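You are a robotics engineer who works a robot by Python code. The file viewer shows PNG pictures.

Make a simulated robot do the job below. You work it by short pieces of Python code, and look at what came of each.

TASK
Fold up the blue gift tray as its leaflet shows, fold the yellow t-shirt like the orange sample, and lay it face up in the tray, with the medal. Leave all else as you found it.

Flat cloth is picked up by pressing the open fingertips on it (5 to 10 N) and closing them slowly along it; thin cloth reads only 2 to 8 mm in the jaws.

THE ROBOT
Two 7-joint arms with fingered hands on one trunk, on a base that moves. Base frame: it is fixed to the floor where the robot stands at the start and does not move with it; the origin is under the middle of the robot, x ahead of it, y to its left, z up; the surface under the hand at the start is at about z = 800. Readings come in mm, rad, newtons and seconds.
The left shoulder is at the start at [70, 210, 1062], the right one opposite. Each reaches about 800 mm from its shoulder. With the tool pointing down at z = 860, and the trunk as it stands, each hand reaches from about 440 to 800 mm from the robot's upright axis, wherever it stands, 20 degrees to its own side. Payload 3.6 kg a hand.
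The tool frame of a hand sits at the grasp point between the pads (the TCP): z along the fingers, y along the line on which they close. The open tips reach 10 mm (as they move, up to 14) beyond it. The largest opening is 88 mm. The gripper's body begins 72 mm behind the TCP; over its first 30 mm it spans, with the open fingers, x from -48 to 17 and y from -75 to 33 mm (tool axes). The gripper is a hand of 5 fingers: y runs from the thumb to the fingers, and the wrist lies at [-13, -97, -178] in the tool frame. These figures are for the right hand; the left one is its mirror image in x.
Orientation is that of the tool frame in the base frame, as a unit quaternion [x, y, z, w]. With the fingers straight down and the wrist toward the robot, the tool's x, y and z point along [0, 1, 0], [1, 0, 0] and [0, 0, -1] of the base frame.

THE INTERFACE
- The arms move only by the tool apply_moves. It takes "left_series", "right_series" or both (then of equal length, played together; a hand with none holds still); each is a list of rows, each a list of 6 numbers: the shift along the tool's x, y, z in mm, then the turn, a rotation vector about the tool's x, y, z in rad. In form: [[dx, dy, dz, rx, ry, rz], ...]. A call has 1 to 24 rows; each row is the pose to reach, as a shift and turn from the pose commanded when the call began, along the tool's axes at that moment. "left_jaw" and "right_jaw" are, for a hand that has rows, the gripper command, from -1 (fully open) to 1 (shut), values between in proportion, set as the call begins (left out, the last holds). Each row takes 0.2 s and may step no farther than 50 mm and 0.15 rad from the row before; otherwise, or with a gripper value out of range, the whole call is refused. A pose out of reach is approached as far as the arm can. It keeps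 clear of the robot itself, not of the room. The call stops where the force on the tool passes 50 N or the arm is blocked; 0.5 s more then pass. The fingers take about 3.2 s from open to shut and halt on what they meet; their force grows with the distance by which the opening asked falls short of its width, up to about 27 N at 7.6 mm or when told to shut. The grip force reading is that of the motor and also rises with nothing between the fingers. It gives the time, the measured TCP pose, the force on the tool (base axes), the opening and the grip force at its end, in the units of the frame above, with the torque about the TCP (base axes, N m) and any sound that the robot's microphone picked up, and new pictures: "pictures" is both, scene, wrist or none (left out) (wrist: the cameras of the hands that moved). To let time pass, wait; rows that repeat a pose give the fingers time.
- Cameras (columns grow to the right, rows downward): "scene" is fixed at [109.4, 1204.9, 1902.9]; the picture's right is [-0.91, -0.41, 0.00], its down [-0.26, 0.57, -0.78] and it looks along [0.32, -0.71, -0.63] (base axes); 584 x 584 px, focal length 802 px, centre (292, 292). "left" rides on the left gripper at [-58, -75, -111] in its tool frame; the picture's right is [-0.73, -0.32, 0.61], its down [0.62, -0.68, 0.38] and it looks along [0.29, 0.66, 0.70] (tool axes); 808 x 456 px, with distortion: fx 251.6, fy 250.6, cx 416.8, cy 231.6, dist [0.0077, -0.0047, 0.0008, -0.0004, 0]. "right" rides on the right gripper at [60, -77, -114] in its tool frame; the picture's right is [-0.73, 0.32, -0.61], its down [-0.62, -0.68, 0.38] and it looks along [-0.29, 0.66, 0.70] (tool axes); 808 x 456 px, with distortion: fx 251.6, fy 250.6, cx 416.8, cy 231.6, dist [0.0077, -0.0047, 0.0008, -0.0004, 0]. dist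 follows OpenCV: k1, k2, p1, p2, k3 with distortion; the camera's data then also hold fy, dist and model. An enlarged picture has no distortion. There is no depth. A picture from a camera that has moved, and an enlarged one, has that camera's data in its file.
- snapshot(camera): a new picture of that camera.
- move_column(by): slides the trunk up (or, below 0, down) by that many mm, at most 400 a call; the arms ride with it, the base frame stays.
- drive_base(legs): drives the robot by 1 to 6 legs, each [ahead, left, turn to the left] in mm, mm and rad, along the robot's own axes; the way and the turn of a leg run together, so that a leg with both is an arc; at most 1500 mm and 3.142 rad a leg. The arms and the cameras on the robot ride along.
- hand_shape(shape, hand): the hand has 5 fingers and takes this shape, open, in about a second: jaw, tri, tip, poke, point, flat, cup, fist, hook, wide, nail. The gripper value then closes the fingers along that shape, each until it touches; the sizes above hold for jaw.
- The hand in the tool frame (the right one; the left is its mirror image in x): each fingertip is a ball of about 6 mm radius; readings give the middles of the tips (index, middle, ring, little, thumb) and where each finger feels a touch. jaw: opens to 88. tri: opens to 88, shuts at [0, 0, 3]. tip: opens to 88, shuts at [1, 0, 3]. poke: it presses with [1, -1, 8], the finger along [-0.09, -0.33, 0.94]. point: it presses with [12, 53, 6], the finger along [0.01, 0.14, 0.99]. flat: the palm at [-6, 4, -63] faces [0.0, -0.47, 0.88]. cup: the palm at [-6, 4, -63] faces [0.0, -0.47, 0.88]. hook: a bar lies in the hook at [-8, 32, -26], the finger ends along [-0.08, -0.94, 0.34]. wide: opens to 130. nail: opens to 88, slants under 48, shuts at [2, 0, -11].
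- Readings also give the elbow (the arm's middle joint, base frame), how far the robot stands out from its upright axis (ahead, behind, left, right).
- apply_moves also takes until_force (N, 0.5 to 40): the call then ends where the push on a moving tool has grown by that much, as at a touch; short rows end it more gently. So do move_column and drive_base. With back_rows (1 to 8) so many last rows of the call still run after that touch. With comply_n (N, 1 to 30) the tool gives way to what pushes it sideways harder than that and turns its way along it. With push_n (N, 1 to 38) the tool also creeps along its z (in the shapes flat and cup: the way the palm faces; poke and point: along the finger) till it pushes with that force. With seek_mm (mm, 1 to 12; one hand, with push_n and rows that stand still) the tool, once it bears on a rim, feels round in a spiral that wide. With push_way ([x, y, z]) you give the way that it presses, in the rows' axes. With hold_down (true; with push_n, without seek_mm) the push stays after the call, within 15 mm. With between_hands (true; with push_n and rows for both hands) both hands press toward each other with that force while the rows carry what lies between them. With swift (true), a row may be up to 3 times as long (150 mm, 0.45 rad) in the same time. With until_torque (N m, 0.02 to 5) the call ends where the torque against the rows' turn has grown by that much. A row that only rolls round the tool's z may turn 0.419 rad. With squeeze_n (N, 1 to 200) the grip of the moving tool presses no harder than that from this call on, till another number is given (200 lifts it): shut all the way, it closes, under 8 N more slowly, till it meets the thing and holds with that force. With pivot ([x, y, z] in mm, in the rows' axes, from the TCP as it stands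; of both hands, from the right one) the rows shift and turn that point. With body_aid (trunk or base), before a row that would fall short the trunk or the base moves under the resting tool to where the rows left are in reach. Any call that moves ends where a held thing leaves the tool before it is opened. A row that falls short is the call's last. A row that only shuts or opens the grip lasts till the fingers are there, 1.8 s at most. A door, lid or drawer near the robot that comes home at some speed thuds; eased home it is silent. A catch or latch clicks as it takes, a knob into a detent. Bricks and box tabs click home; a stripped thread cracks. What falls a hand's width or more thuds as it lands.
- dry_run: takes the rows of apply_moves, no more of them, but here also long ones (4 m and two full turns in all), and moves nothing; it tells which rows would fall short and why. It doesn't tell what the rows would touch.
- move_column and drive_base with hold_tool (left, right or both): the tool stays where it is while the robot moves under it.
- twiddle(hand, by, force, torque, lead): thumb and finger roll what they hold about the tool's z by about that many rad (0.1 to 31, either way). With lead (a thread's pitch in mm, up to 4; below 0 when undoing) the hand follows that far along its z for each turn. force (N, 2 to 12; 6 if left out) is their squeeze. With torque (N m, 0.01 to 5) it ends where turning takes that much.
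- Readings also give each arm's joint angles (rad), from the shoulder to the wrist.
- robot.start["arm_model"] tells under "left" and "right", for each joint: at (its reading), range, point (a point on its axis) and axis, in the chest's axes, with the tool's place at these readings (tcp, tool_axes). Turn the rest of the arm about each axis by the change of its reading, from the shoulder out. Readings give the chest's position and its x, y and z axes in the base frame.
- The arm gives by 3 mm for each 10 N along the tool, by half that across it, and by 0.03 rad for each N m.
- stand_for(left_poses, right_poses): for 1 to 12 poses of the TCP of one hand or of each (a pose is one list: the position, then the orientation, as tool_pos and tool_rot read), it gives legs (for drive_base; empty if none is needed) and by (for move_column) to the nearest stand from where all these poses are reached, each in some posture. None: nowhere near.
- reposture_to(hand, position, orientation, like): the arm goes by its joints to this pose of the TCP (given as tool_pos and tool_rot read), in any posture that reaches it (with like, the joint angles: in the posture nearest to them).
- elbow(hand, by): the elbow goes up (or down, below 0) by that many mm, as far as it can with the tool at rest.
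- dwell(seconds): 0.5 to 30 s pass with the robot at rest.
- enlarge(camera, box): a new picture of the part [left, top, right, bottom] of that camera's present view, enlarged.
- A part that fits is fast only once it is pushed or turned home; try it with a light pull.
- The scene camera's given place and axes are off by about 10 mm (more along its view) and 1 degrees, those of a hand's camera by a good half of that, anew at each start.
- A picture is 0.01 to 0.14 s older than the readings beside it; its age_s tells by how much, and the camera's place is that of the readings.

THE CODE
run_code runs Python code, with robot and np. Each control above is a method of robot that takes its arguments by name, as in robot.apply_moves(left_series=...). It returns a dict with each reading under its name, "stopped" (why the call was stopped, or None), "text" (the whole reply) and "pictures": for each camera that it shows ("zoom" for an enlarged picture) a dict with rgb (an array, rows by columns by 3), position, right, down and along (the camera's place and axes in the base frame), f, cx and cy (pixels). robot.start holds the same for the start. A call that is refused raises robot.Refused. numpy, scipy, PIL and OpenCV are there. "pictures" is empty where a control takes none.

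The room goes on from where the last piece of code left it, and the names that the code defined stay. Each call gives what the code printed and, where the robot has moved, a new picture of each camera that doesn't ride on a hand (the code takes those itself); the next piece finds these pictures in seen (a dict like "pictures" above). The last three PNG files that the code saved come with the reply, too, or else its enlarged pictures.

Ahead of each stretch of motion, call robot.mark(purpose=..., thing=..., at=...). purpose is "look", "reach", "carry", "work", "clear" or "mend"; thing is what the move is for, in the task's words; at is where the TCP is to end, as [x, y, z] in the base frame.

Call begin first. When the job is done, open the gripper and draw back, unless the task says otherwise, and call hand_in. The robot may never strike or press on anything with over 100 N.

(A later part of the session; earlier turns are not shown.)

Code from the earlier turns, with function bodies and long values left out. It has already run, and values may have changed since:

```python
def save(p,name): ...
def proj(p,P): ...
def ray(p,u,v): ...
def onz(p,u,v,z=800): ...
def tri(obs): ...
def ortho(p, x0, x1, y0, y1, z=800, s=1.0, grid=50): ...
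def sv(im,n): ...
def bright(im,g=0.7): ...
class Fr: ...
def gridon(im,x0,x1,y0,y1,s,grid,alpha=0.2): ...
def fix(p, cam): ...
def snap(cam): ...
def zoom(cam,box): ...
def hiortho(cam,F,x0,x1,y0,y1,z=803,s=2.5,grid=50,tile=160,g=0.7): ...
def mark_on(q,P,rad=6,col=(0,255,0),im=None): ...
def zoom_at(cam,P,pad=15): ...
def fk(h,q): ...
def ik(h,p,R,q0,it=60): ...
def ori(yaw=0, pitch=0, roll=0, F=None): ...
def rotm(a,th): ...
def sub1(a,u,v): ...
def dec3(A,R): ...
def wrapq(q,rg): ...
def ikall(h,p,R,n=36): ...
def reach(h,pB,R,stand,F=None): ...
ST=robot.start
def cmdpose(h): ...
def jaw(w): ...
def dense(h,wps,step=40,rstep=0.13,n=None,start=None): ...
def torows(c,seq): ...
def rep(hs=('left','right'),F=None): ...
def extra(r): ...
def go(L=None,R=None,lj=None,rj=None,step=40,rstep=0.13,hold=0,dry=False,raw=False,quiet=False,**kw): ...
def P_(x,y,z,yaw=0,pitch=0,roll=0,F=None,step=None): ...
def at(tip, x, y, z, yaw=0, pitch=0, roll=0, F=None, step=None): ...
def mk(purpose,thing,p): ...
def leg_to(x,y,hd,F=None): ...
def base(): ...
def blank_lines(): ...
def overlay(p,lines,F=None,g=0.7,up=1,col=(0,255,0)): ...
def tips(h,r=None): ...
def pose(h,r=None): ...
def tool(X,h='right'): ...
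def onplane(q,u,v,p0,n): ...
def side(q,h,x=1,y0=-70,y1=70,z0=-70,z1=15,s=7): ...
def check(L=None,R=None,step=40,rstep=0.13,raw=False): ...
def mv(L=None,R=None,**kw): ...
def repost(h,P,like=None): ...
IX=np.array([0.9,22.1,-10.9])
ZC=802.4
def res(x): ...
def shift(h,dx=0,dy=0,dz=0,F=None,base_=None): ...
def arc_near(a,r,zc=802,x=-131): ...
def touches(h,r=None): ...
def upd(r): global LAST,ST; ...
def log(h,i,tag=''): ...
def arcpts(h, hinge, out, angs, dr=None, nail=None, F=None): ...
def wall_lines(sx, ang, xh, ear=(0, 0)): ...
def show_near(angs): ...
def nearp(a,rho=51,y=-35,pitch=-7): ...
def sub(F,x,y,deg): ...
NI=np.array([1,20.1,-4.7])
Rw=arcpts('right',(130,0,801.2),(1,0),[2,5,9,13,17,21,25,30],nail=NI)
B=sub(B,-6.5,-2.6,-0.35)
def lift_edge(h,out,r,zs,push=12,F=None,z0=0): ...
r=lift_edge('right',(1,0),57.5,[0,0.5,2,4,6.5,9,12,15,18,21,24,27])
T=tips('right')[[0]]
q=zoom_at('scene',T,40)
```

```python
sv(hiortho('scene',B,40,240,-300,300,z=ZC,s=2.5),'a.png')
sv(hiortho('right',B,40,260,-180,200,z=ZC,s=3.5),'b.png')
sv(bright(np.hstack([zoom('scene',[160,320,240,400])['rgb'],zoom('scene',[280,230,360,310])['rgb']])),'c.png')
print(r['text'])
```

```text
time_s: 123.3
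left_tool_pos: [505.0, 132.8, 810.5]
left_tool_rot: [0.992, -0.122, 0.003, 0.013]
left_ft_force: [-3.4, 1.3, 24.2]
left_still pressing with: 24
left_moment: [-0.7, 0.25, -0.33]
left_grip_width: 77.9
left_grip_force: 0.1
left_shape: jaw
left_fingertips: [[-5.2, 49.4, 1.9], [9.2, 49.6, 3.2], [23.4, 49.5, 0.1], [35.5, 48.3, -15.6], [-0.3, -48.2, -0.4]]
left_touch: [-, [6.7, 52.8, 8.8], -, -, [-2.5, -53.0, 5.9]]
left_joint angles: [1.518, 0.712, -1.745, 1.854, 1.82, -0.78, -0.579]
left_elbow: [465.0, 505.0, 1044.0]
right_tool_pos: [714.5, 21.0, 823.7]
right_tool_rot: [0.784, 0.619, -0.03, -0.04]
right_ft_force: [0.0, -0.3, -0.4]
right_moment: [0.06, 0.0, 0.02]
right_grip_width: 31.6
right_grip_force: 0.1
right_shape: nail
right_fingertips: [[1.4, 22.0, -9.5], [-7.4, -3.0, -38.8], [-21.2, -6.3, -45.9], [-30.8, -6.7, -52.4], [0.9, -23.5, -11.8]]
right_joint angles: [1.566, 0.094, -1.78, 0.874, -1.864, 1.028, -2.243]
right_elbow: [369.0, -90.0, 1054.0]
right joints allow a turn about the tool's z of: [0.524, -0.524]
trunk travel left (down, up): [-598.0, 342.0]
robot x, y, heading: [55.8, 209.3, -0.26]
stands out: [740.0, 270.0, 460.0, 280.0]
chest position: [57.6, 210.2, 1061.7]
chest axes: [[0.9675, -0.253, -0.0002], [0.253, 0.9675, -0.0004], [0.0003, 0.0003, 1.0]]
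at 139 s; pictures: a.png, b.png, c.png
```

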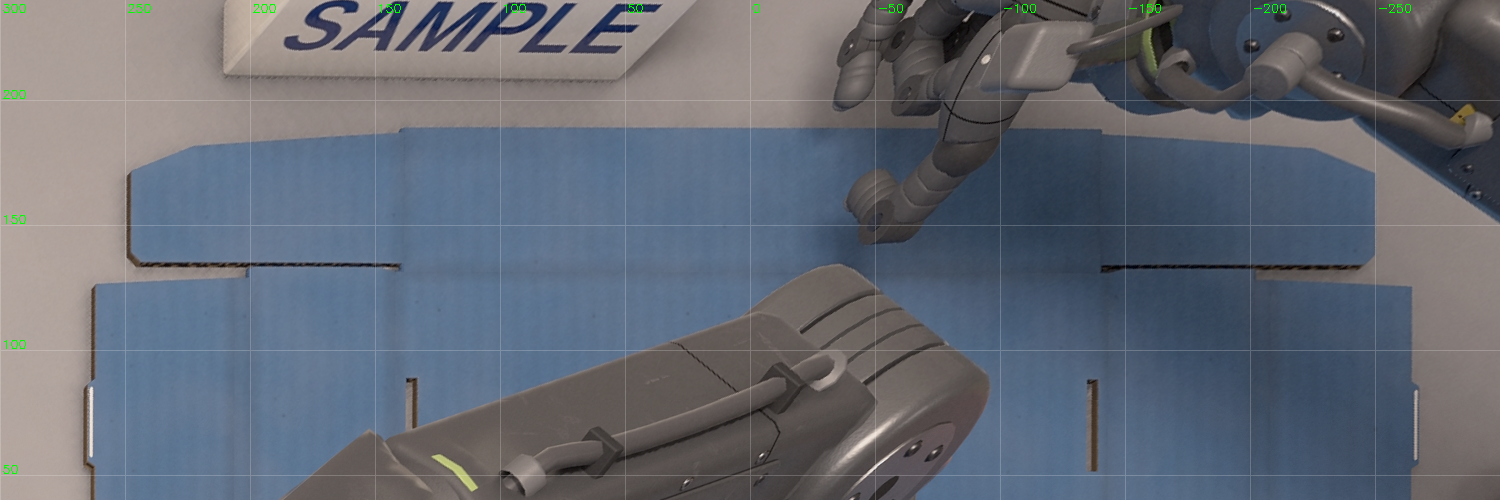

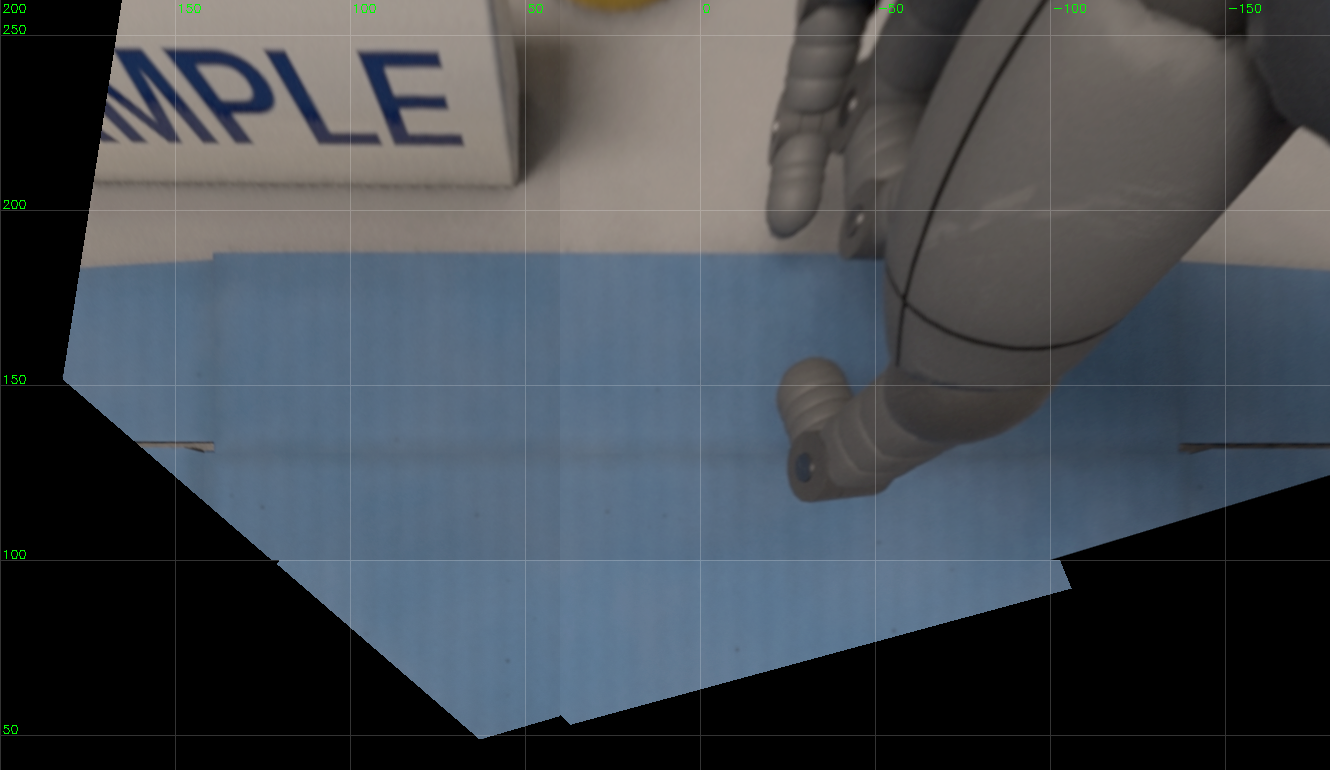

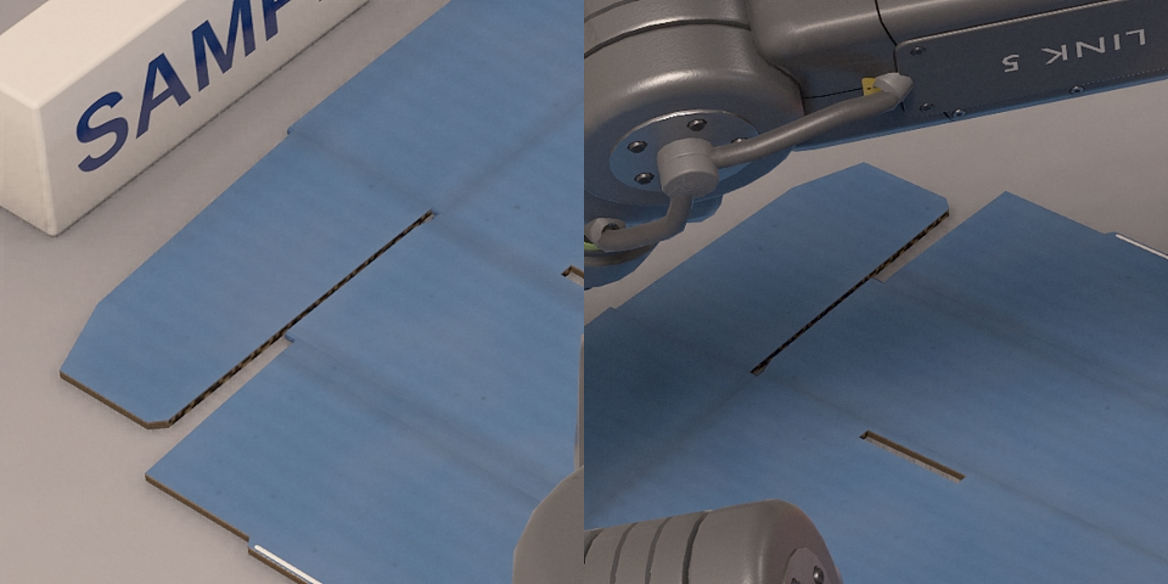

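```python
mk('mend','blue gift tray far wall',at(IX,192,-5,806,0,5))
go(L=[cmdpose('left')]*2,raw=True,push_n=31,hold_down=True,quiet=True)
mv(R=[at(IX,196,-5,825,0,5),at(IX,196,-5,809.5,0,5)],step=12,quiet=True)
go(R=[shift('right',0,0,-8)],step=1.5,until_force=3.5,quiet=True);log('right',0,'table')
go(R=[shift('right',-18,0,0)],step=2,until_force=14,quiet=True);log('right',0,'edge')
mk('work','blue gift tray far wall',shift('right',-4,0,13))
r=lift_edge('right',(1,0),57.5,[0,0,1.5,4,7,10,13],push=18);log('right',0,'lifted')
T=tips('right')[[0]]
sv(bright(zoom_at('right',T,60)['rgb'],.6),'b.png')
q=zoom_at('scene',T,30);sv(bright(q['rgb'],.55),'c.png')
```

```text
> left_touch: [-, [7.3, 53.3, 8.8], -, -, [-3.9, -53.1, 5.2]]
  > right_touch: [[3.4, 18.2, -5.1], -, -, -, -]
  > right joints allow a turn about the tool's z of: [0.349, -0.349]
  > stopped in row 6 (right hand): the force on the tool changed by as much as was asked; the commanded pose now lies on the row's line, as far along as the tool got
STOPPED stopped in row 6 (right hand): the force on the tool changed by as much as was asked; the commanded pose now lies on the row's line, as far along as the tool got
table tip [195.3  -4.9 805.4] tool [1.1, 21.3, -11.2] F [-0.8 -0.2  2.3] other F [-2.2  0.4 30. ] ['right_touch: [[3.4, 18.2, -5.1], -, -, -, -]'] stopped in row 6 (right hand): the force on the tool changed by as much as was asked; the commanded pose now lies on the row's line, as far along as the tool got
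  > left_touch: [-, [7.2, 52.8, 9.4], -, -, [-4.2, -52.2, 6.2]]
  > right_touch: [[-3.2, 24.1, -3.5], -, -, -, -]
  > right joints allow a turn about the tool's z of: [0.524, -0.524]
  > stopped in row 9 (right hand): the force on the tool changed by as much as was asked; the commanded pose now lies on the row's line, as far along as the tool got
STOPPED stopped in row 9 (right hand): the force on the tool changed by as much as was asked; the commanded pose now lies on the row's line, as far along as the tool got
edge tip [190.4  -5.9 807. ] tool [-0.1, 25.7, -9.3] F [14.   2.1 -0.6] other F [-4.9 -0.2 32.3] ['right_touch: [[-3.2, 24.1, -3.5], -, -, -, -]'] stopped in row 9 (right hand): the force on the tool changed by as much as was asked; the commanded pose now lies on the row's line, as far along as the tool got
  > left_touch: [-, [6.7, 51.9, 9.3], -, -, [-4.3, -54.3, 6.1]]
  > right_touch: [[-2.3, 20.0, -4.7], -, -, -, -]
  > right joints allow a turn about the tool's z of: [0.524, -0.524]
R tcp [165.2  -8.2 811.9] y [ 1.   -0.01 -0.08] z [-0.08  0.   -1.  ] F [19.4 -0.8 -2.9] w 33.3 g 0.0 q [ 1.54  0.06 -1.79  0.82 -1.89  1.   -2.23]
lifted tip [188.9  -6.1 820.4] tool [2.3, 23.0, -10.3] F [19.4 -0.8 -2.9] other F [-9.  -0.3 32.4] ['right_touch: [[-2.3, 20.0, -4.7], -, -, -, -]'] None
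at 152 s; pictures: scene, b.png, c.png
```

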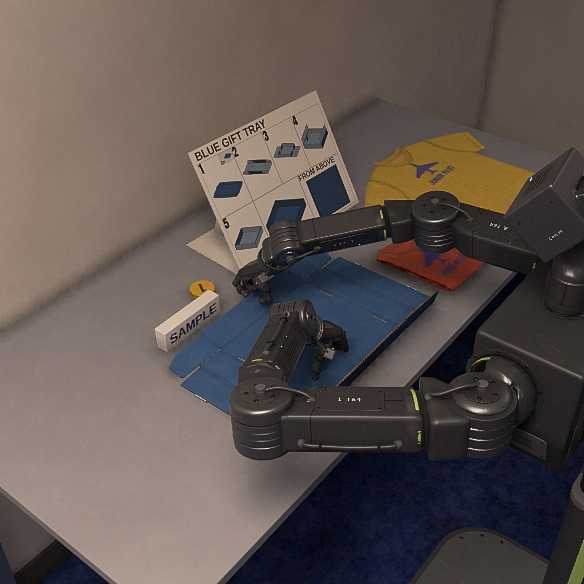

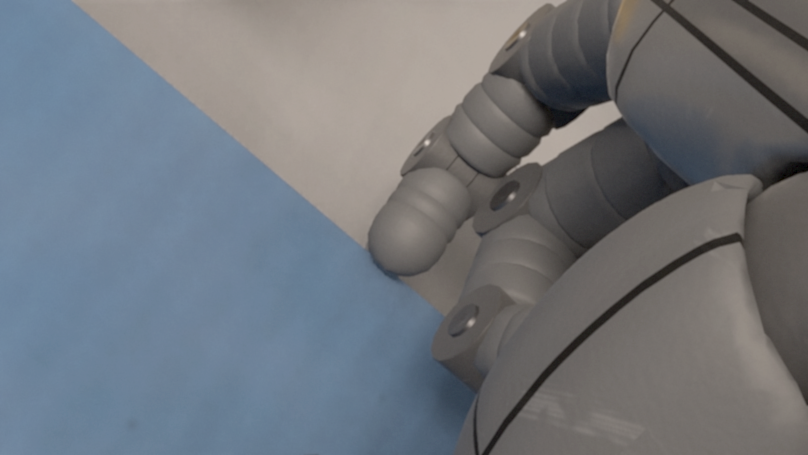

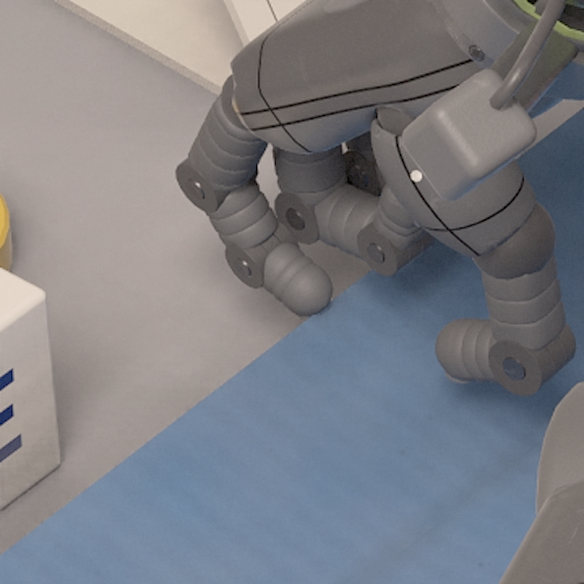

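```python
mk('work','blue gift tray far wall',shift('right',-15,0,27))
r=lift_edge('right',(1,0),57.5,[4,8,12,16,20,24,27],push=17,z0=14);log('right',0,'lifted')
T=tips('right')[[0]]
sv(bright(snap('right')['rgb'],.6),'b.png')
q=zoom_at('scene',T,30);sv(bright(q['rgb'],.55),'c.png')
```

```text
> left_touch: [-, [9.1, 51.7, 9.0], -, -, [-3.7, -53.1, 5.8]]
  > right joints allow a turn about the tool's z of: [0.873, -0.524]
R tcp [128.3  -6.2 839.5] y [ 1.   -0.   -0.08] z [-0.08 -0.   -1.  ] F [ 0.5 -0.5 -0.6] w 32.3 g 0.1 q [ 1.62  0.18 -1.81  1.12 -1.93  1.08 -2.06]
lifted tip [151.3  -4.5 848.1] tool [1.8, 22.2, -10.3] F [ 0.5 -0.5 -0.6] other F [-5.7  2.4 31. ] [] None
at 157 s; pictures: scene, b.png, c.png
```

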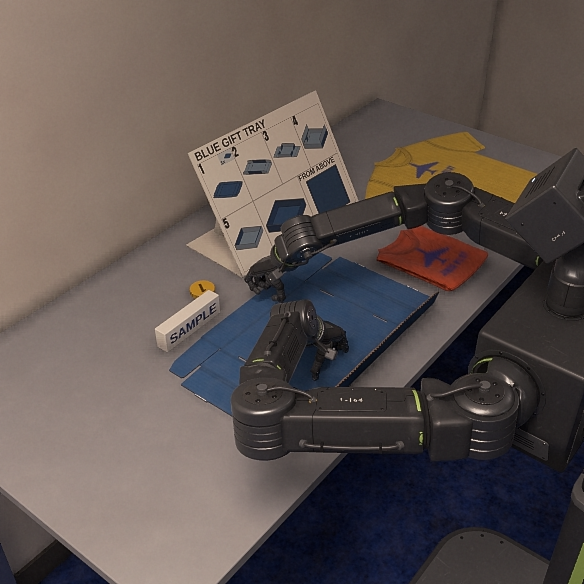

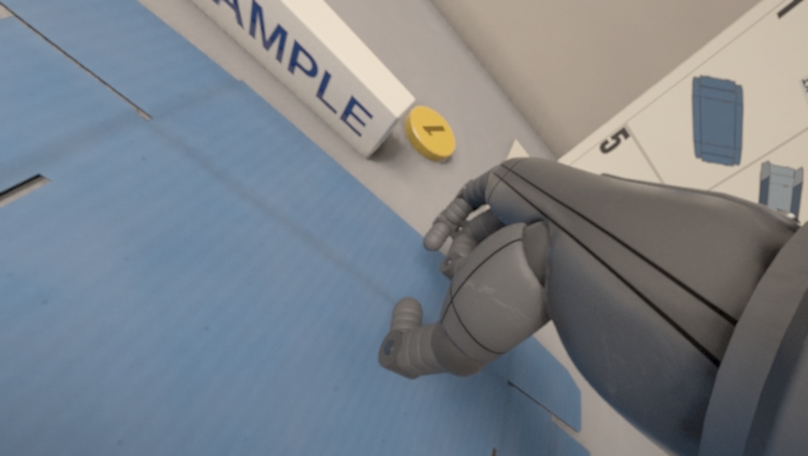

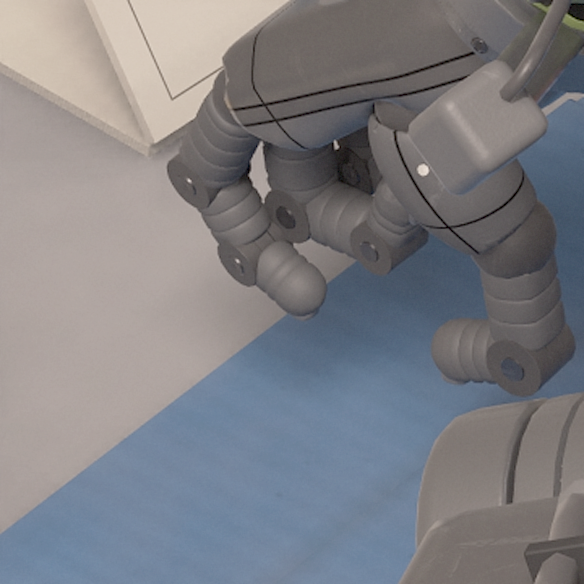

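```python
sv(hiortho('scene',B,40,240,-300,300,z=ZC,s=2.5),'a.png')
sv(hiortho('right',B,40,260,-300,300,z=ZC,s=2.5),'b.png')
sv(bright(np.hstack([zoom('scene',[160,320,240,400])['rgb'],zoom('scene',[280,230,360,310])['rgb']])),'c.png')
print(B.l(snap('right')['position']),B.l(snap('scene')['position']))
```

```text
[ 66.57233405  45.73114064 948.70723414] [-717.48007725  991.11839229 1903.86521296]
at 173 s; pictures: a.png, b.png, c.png
```

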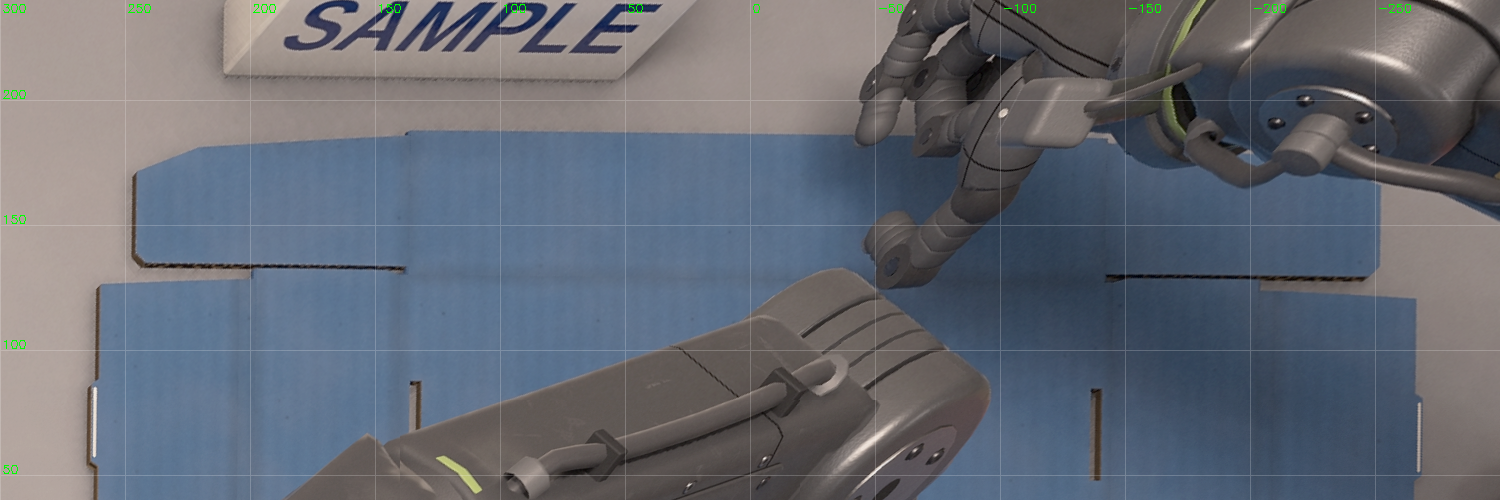

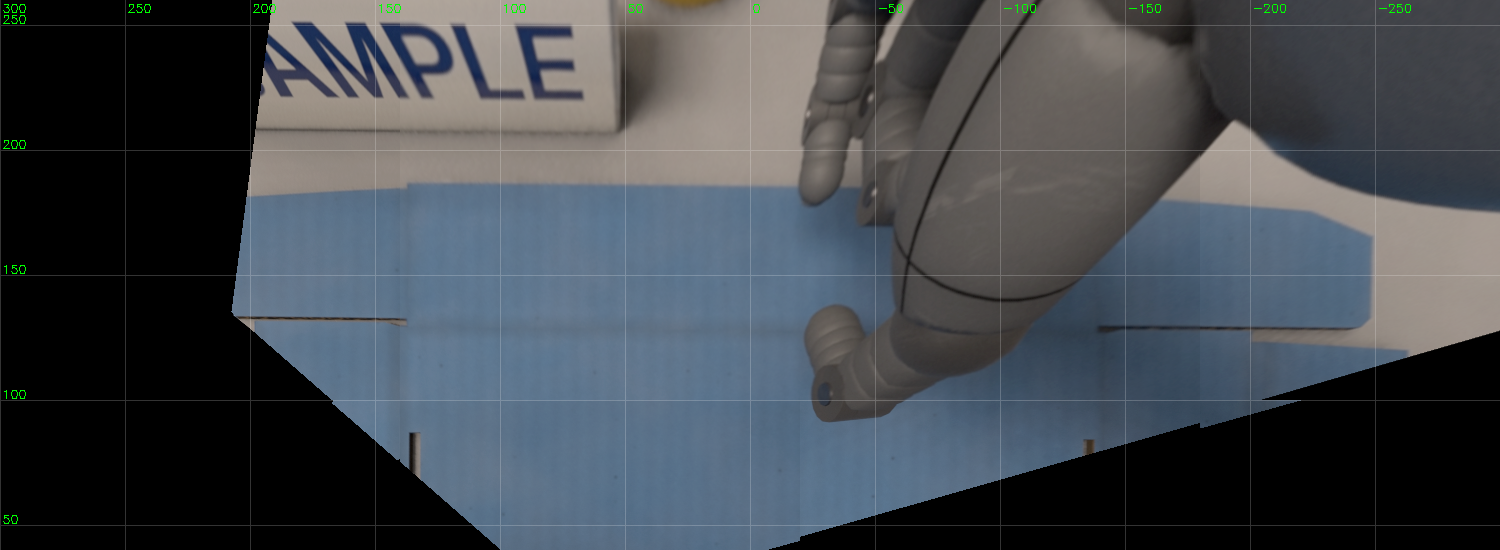

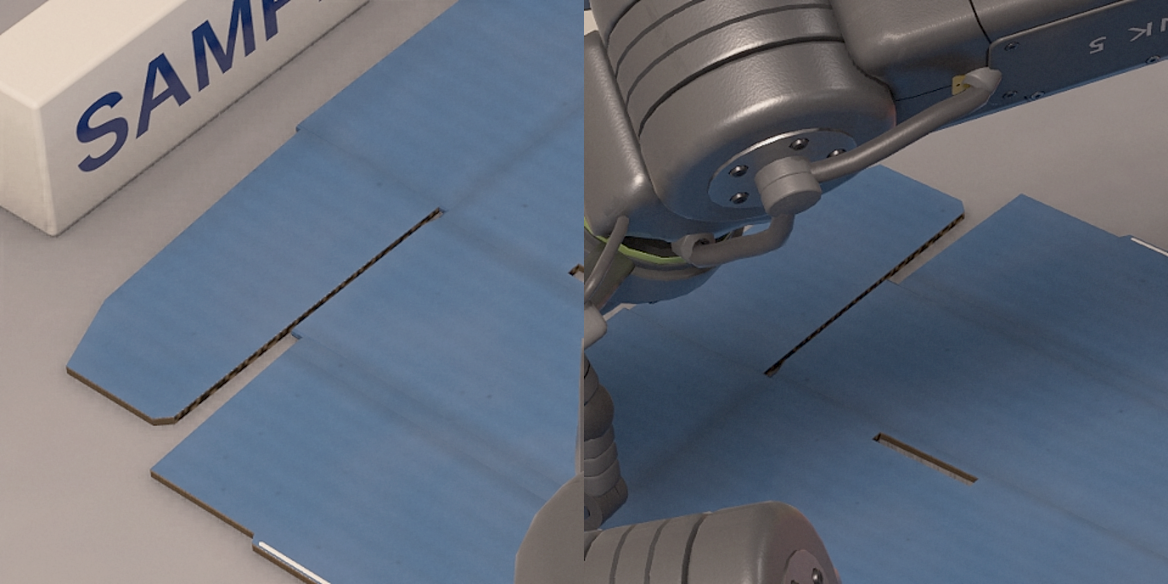

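```python
B=sub(B,-2.4,-1.8,-0.5)
Rw=[at(IX,185,-5,840,18,5),at(IX,197,-5,826,25,5),at(IX,197,-5,809.5,25,5)]
mk('mend','blue gift tray far wall',at(IX,192,-5,806,25,5))
mv(R=Rw,step=12,rstep=0.1,quiet=True);rep(('right',))
go(R=[shift('right',0,0,-8)],step=1.5,until_force=3.5,quiet=True);log('right',0,'table')
go(R=[shift('right',-18,0,-0.8)],step=2,until_force=12,quiet=True);log('right',0,'edge')
T=tips('right')[[0]]
sv(bright(zoom_at('right',T,40)['rgb'],.6),'b.png')
q=zoom_at('scene',T,20);sv(bright(q['rgb'],.55),'c.png')
```

```text
R tcp [176.6 -15.3 799.7] y [ 0.9   0.42 -0.09] z [-0.08 -0.03 -1.  ] F [0.7 0.2 0.1] w 32.3 g 0.1 q [ 1.46  0.07 -1.66  0.64 -1.65  0.87 -2.96]
  > left_touch: [-, [7.4, 52.3, 9.3], -, -, [-2.3, -52.9, 6.1]]
  > right_touch: [[3.9, 19.6, -4.5], -, -, -, -]
  > right joints allow a turn about the tool's z of: [0.698, 0.0]
  > stopped in row 6 (right hand): the force on the tool changed by as much as was asked; the commanded pose now lies on the row's line, as far along as the tool got
STOPPED stopped in row 6 (right hand): the force on the tool changed by as much as was asked; the commanded pose now lies on the row's line, as far along as the tool got
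table tip [198.1  -4.8 804.7] tool [0.6, 22.1, -10.6] F [0.3 1.1 1.7] other F [-2.6  2.3 30.8] ['right_touch: [[3.9, 19.6, -4.5], -, -, -, -]'] stopped in row 6 (right hand): the force on the tool changed by as much as was asked; the commanded pose now lies on the row's line, as far along as the tool got
  > left_touch: [-, [8.0, 53.4, 8.3], -, -, [-3.7, -52.4, 5.9]]
  > right_touch: [[2.9, 23.1, -3.4], -, -, -, -]
  > right joints allow a turn about the tool's z of: [0.873, 0.0]
  > stopped in row 10 (right hand): the force on the tool changed by as much as was asked; the commanded pose now lies on the row's line, as far along as the tool got
STOPPED stopped in row 10 (right hand): the force on the tool changed by as much as was asked; the commanded pose now lies on the row's line, as far along as the tool got
edge tip [191.7  -5.7 805.7] tool [-0.3, 25.0, -9.0] F [10.   2.6 -0.7] other F [-3.8  2.  32.7] ['right_touch: [[2.9, 23.1, -3.4], -, -, -, -]'] stopped in row 10 (right hand): the force on the tool changed by as much as was asked; the commanded pose now lies on the row's line, as far along as the tool got
at 184 s; pictures: scene, b.png, c.png
```

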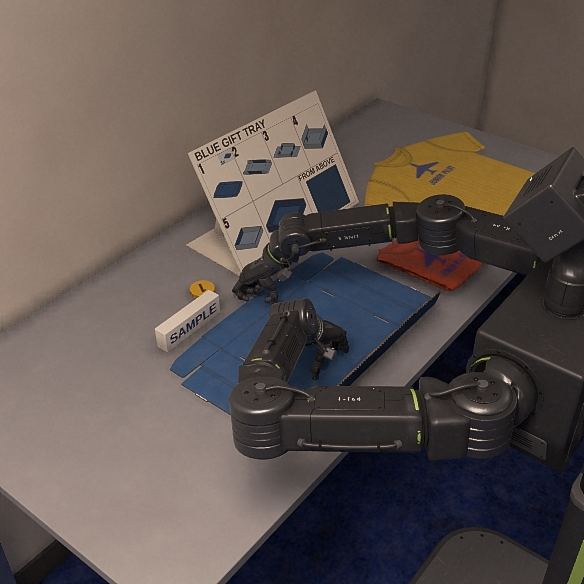

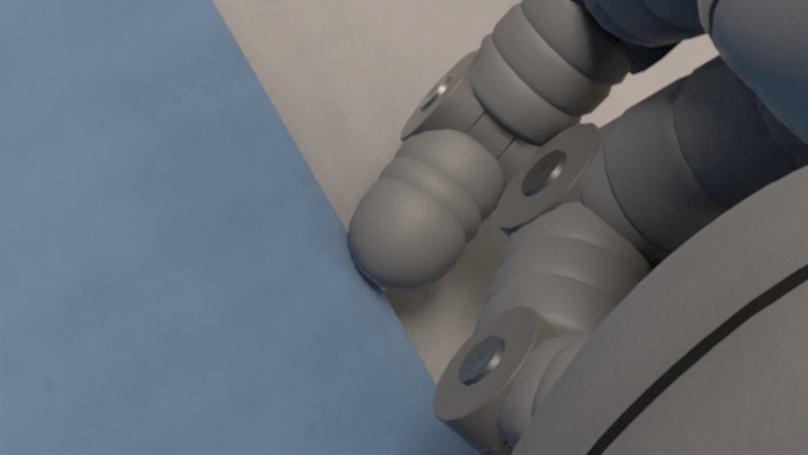

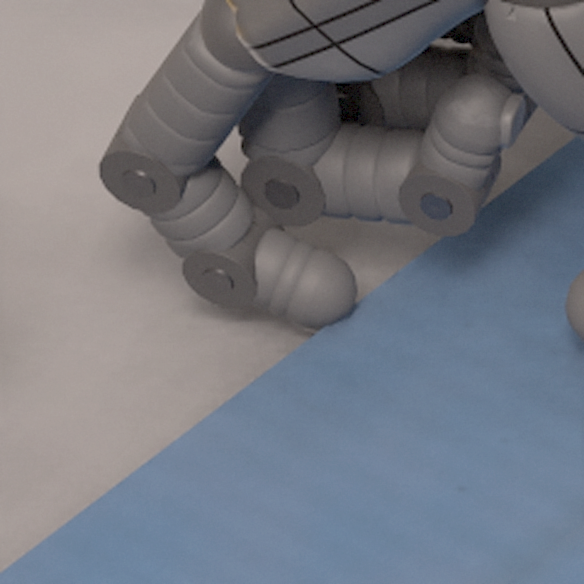

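```python
mk('work','blue gift tray far wall',shift('right',-20,0,44))
go(R=[shift('right',-0.5,0,-3)],step=1.5,quiet=True);log('right',0,'seated')
r=lift_edge('right',(1,0),57.5,[0,4,9,14,19,24,29,34,39,43],push=13,z0=-3);log('right',0,'lifted')
T=tips('right')[[0]]
sv(bright(snap('right')['rgb'],.6),'b.png')
q=zoom_at('scene',T,40);sv(bright(q['rgb'],.55),'c.png')
```

```text
seated tip [190.4  -7.3 806.3] tool [1.0, 21.9, -11.4] F [18.4  1.2  0.1] other F [-6.6  1.3 30.3] ['right_touch: [[3.5, 19.8, -4.9], -, -, -, -]'] None
  > left_touch: [-, [7.2, 51.4, 9.1], -, -, [-4.5, -52.8, 5.2]]
  > right joints allow a turn about the tool's z of: [1.222, 0.0]
R tcp [148.1 -17.2 839. ] y [ 0.91  0.42 -0.08] z [-0.07 -0.03 -1.  ] F [ 1.   0.1 -0.6] w 32.3 g 0.2 q [ 1.56  0.22 -1.7   0.99 -1.72  0.93 -2.73]
lifted tip [167.9  -7.2 847.8] tool [0.8, 21.4, -10.6] F [ 1.   0.1 -0.6] other F [-4.2  0.6 30.4] [] None
at 191 s; pictures: scene, b.png, c.png
```

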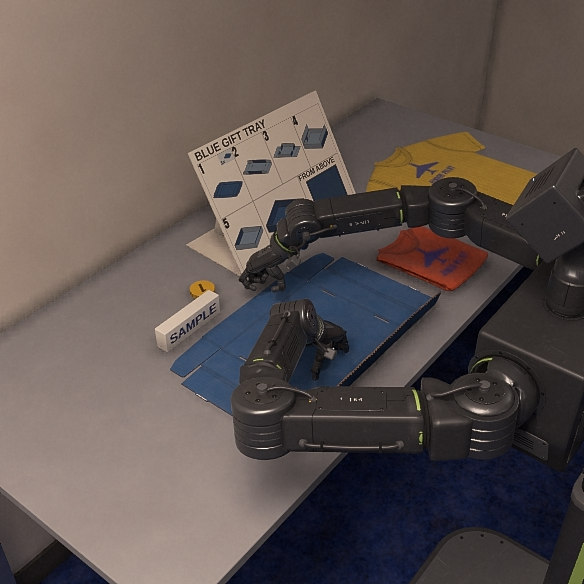

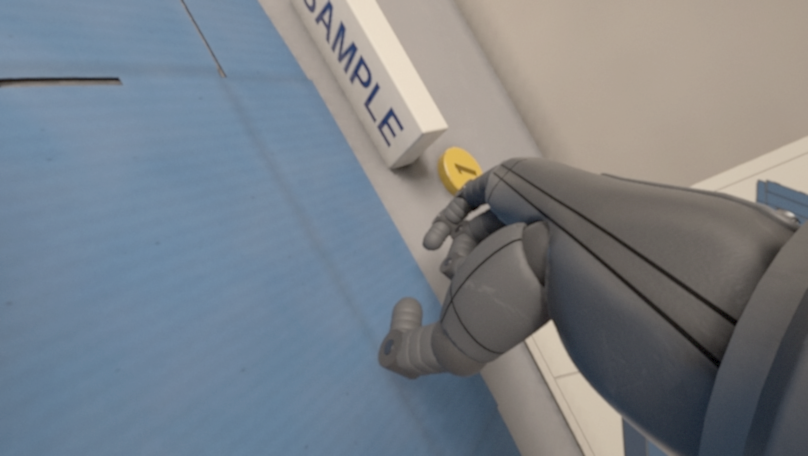

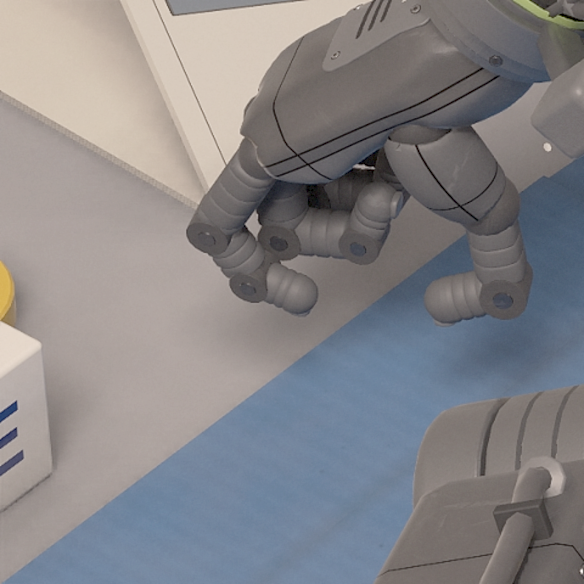

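```python
sv(hiortho('scene',B,40,240,-300,300,z=ZC,s=2.5),'a.png')
sv(hiortho('right',B,40,260,-300,300,z=ZC,s=2.5),'b.png')
sv(bright(np.hstack([zoom('scene',[160,320,240,400])['rgb'],zoom('scene',[280,230,360,310])['rgb']])),'c.png')
print(B.l(snap('right')['position']),B.l(snap('scene')['position']))
```

```text
[ 70.73605926   3.58682332 948.48016278] [-723.71758679  986.64041332 1903.86521296]
at 207 s; pictures: a.png, b.png, c.png
```

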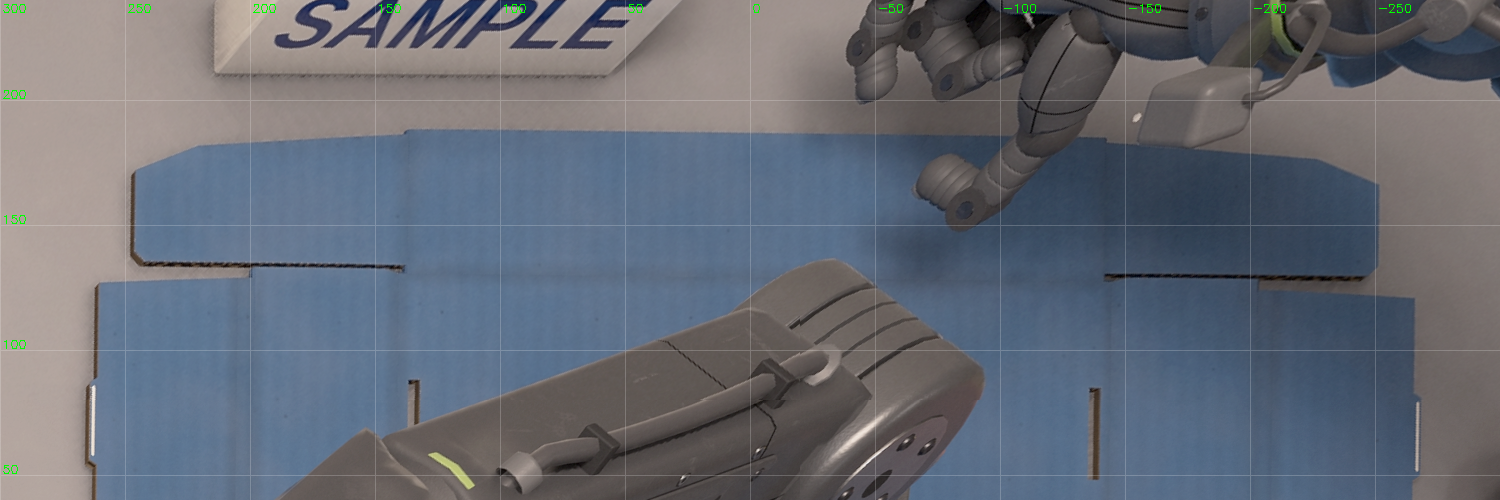

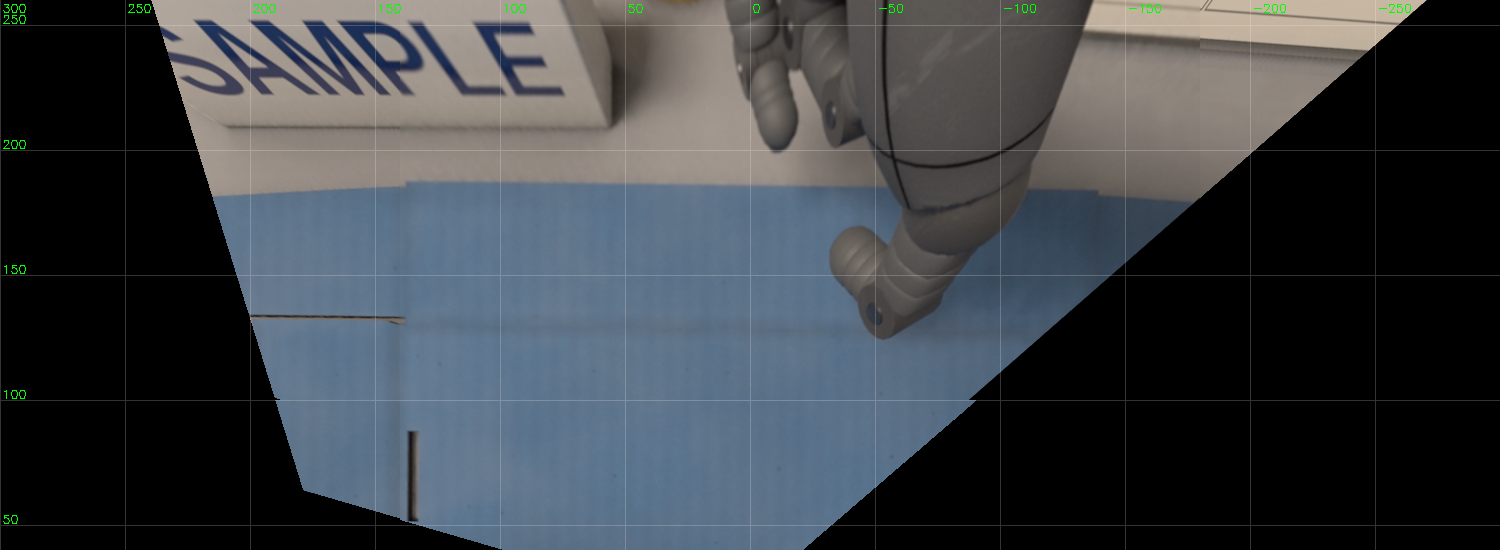

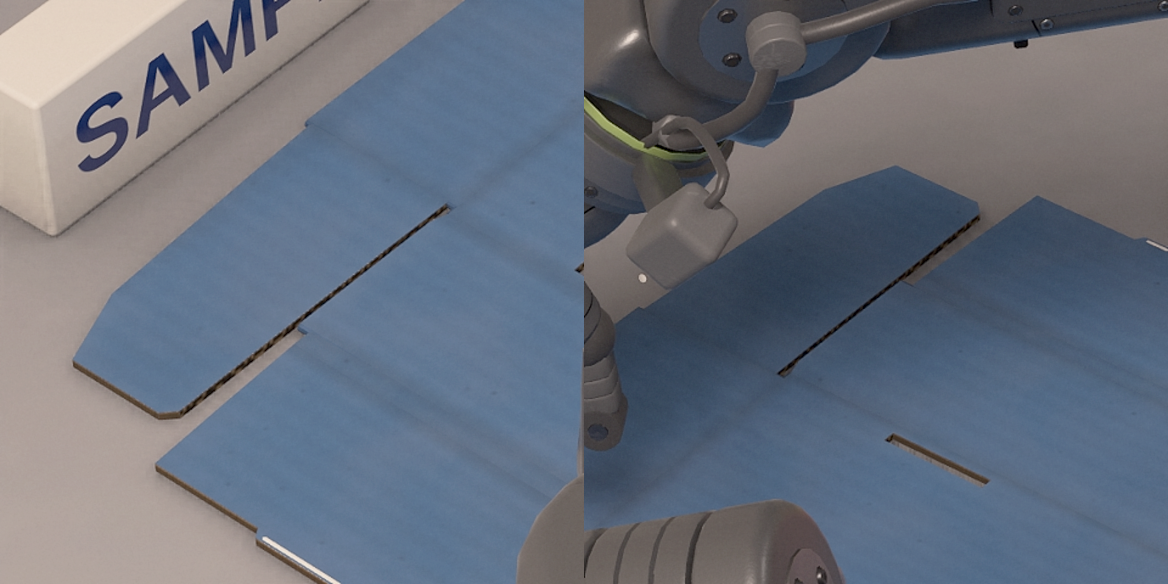

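```python
B=sub(B,-2.0,-1.5,-0.65)
Rw=[at(IX,188,-5,838,22,4.5),at(IX,197,-5,826,20,4.5),at(IX,197,-5,809,20,4.5)]
mk('mend','blue gift tray far wall',at(IX,192,-5,806,20,4.5))
go(L=[cmdpose('left')]*2,raw=True,push_n=35,hold_down=True,quiet=True)
mv(R=Rw,step=12,rstep=0.1,quiet=True)
go(R=[shift('right',0,0,-8)],step=1.5,until_force=3.5,quiet=True);log('right',0,'table')
go(R=[shift('right',-5,0,-1.5),shift('right',-12.5,0,-4.5)],step=2,quiet=True,hold=3);log('right',0,'edge');rep(('right',))
T=tips('right')[[0]]
sv(bright(zoom_at('right',T,40)['rgb'],.6),'b.png')
q=zoom_at('scene',T,20);sv(bright(q['rgb'],.55),'c.png')
```

```text
> left_touch: [-, [6.7, 50.8, 8.9], -, -, [-3.9, -53.7, 6.3]]
  > right_touch: [[3.8, 19.1, -4.3], -, -, -, -]
  > right joints allow a turn about the tool's z of: [0.698, 0.0]
  > stopped in row 6 (right hand): the force on the tool changed by as much as was asked; the commanded pose now lies on the row's line, as far along as the tool got
STOPPED stopped in row 6 (right hand): the force on the tool changed by as much as was asked; the commanded pose now lies on the row's line, as far along as the tool got
table tip [197.4  -4.6 806.4] tool [1.0, 22.3, -11.7] F [0.4 0.3 1.9] other F [-2.2 -0.5 33.5] ['right_touch: [[3.8, 19.1, -4.3], -, -, -, -]'] stopped in row 6 (right hand): the force on the tool changed by as much as was asked; the commanded pose now lies on the row's line, as far along as the tool got
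edge tip [191.4  -4.6 805. ] tool [-0.2, 24.9, -9.5] F [13.3 -0.1 10.5] other F [-3.3  2.  34.7] ['right_touch: [[2.7, 22.7, -3.7], -, -, -, -]'] None
R tcp [167.4 -13.  797.1] y [ 0.94  0.34 -0.06] z [-0.06 -0.02 -1.  ] F [13.3 -0.1 10.5] w 36.0 g 0.1 q [ 1.49  0.15 -1.73  0.85 -1.78  0.85 -2.66]
at 219 s; pictures: scene, b.png, c.png
```

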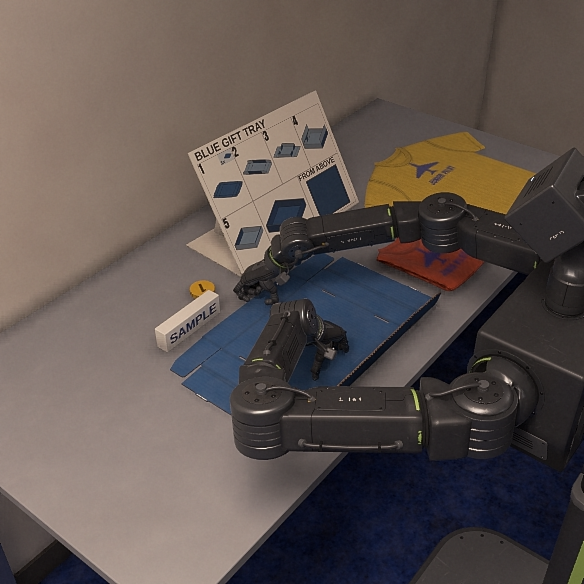

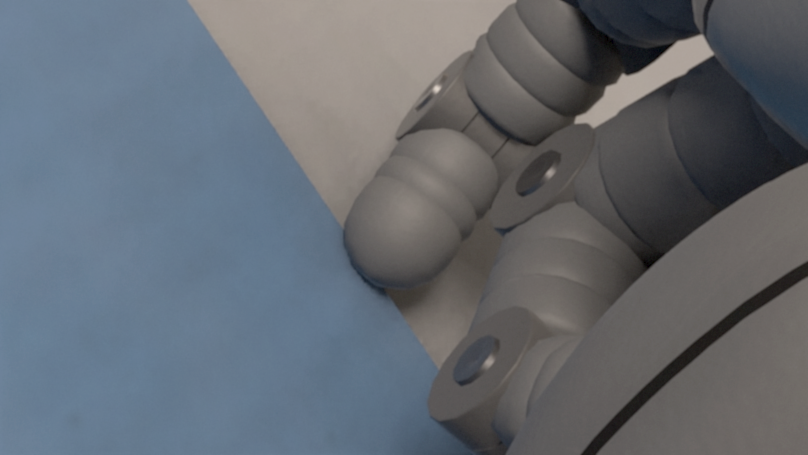

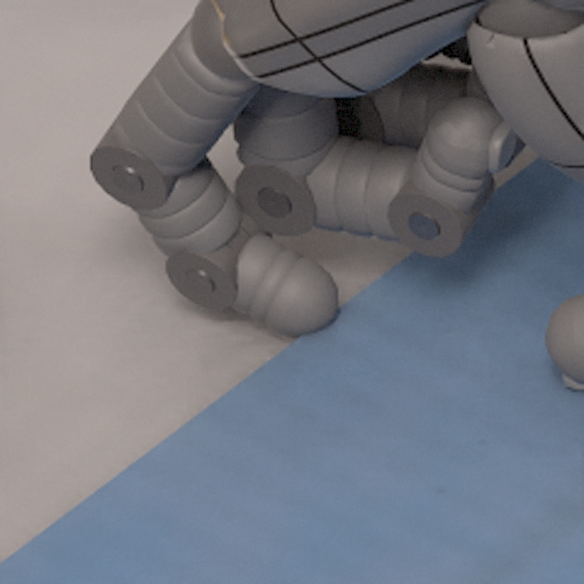

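```python
def state(h,i,hinge,out):
    out=np.array([*out,0.]);t=B.l(tips(h))[i];n=t-3.2*out-[0,0,5.0]-np.array(hinge,float)
    a=np.arctan2(n[2],n@out);F=np.array(ST[h+'_ft_force'])@B.R
    er=np.cos(a)*out+[0,0,np.sin(a)];et=-np.sin(a)*out+[0,0,np.cos(a)]
    print('  ang %.1f r %.1f Fr %.1f Ft %.1f'%(np.degrees(a),np.hypot(n[2],n@out),F@er,-F@et),ST[h+'_fingertips'][i],ST[h+'_fingertips'][4-i],'w',ST[h+'_grip_width'],touches(h),'t',ST['time_s'])
    return a,F@er,er,et
mk('work','blue gift tray far wall',shift('right',-12,0,36))
go(R=[shift('right',-2,0,5)],step=1.7,quiet=True,hold=2)
for k in range(6):
    a,Fr_,er,et=state('right',0,(129.5,0,801.2),(1,0))
    if Fr_<3: break
    d=5.5*(et*0.999-er*0.048)-er*np.clip((18-Fr_)*0.4,0,2.5)
    go(R=[shift('right',*d)],step=3,quiet=True)
a,Fr_,er,et=state('right',0,(129.5,0,801.2),(1,0))
T=tips('right')[[0]]
sv(bright(zoom_at('right',T,60)['rgb'],.6),'b.png')
q=zoom_at('scene',T,30);sv(bright(q['rgb'],.55),'c.png')
```

```text
ang 0.6 r 56.4 Fr 22.5 Ft 1.0 [1.5, 23.6, -10.8] [0.9, -23.5, -11.8] w 33.3 ['right_touch: [[2.6, 21.5, -4.4], -, -, -, -]'] t 220.8
  ang 5.0 r 56.3 Fr 22.5 Ft 3.5 [1.5, 23.6, -10.8] [0.9, -23.5, -11.8] w 34.0 ['right_touch: [[2.9, 22.2, -4.2], -, -, -, -]'] t 222.1
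  ang 10.7 r 56.3 Fr 22.6 Ft 6.4 [1.5, 23.6, -10.8] [0.9, -23.5, -11.8] w 34.0 ['right_touch: [[3.1, 21.5, -3.8], -, -, -, -]'] t 223.5
  ang 16.5 r 50.6 Fr 0.2 Ft 0.7 [1.3, 21.7, -10.8] [0.9, -23.5, -11.8] w 32.6 [] t 225.8
  ang 16.5 r 50.6 Fr 0.2 Ft 0.7 [1.3, 21.7, -10.8] [0.9, -23.5, -11.8] w 32.6 [] t 225.8
at 229 s; pictures: scene, b.png, c.png
```

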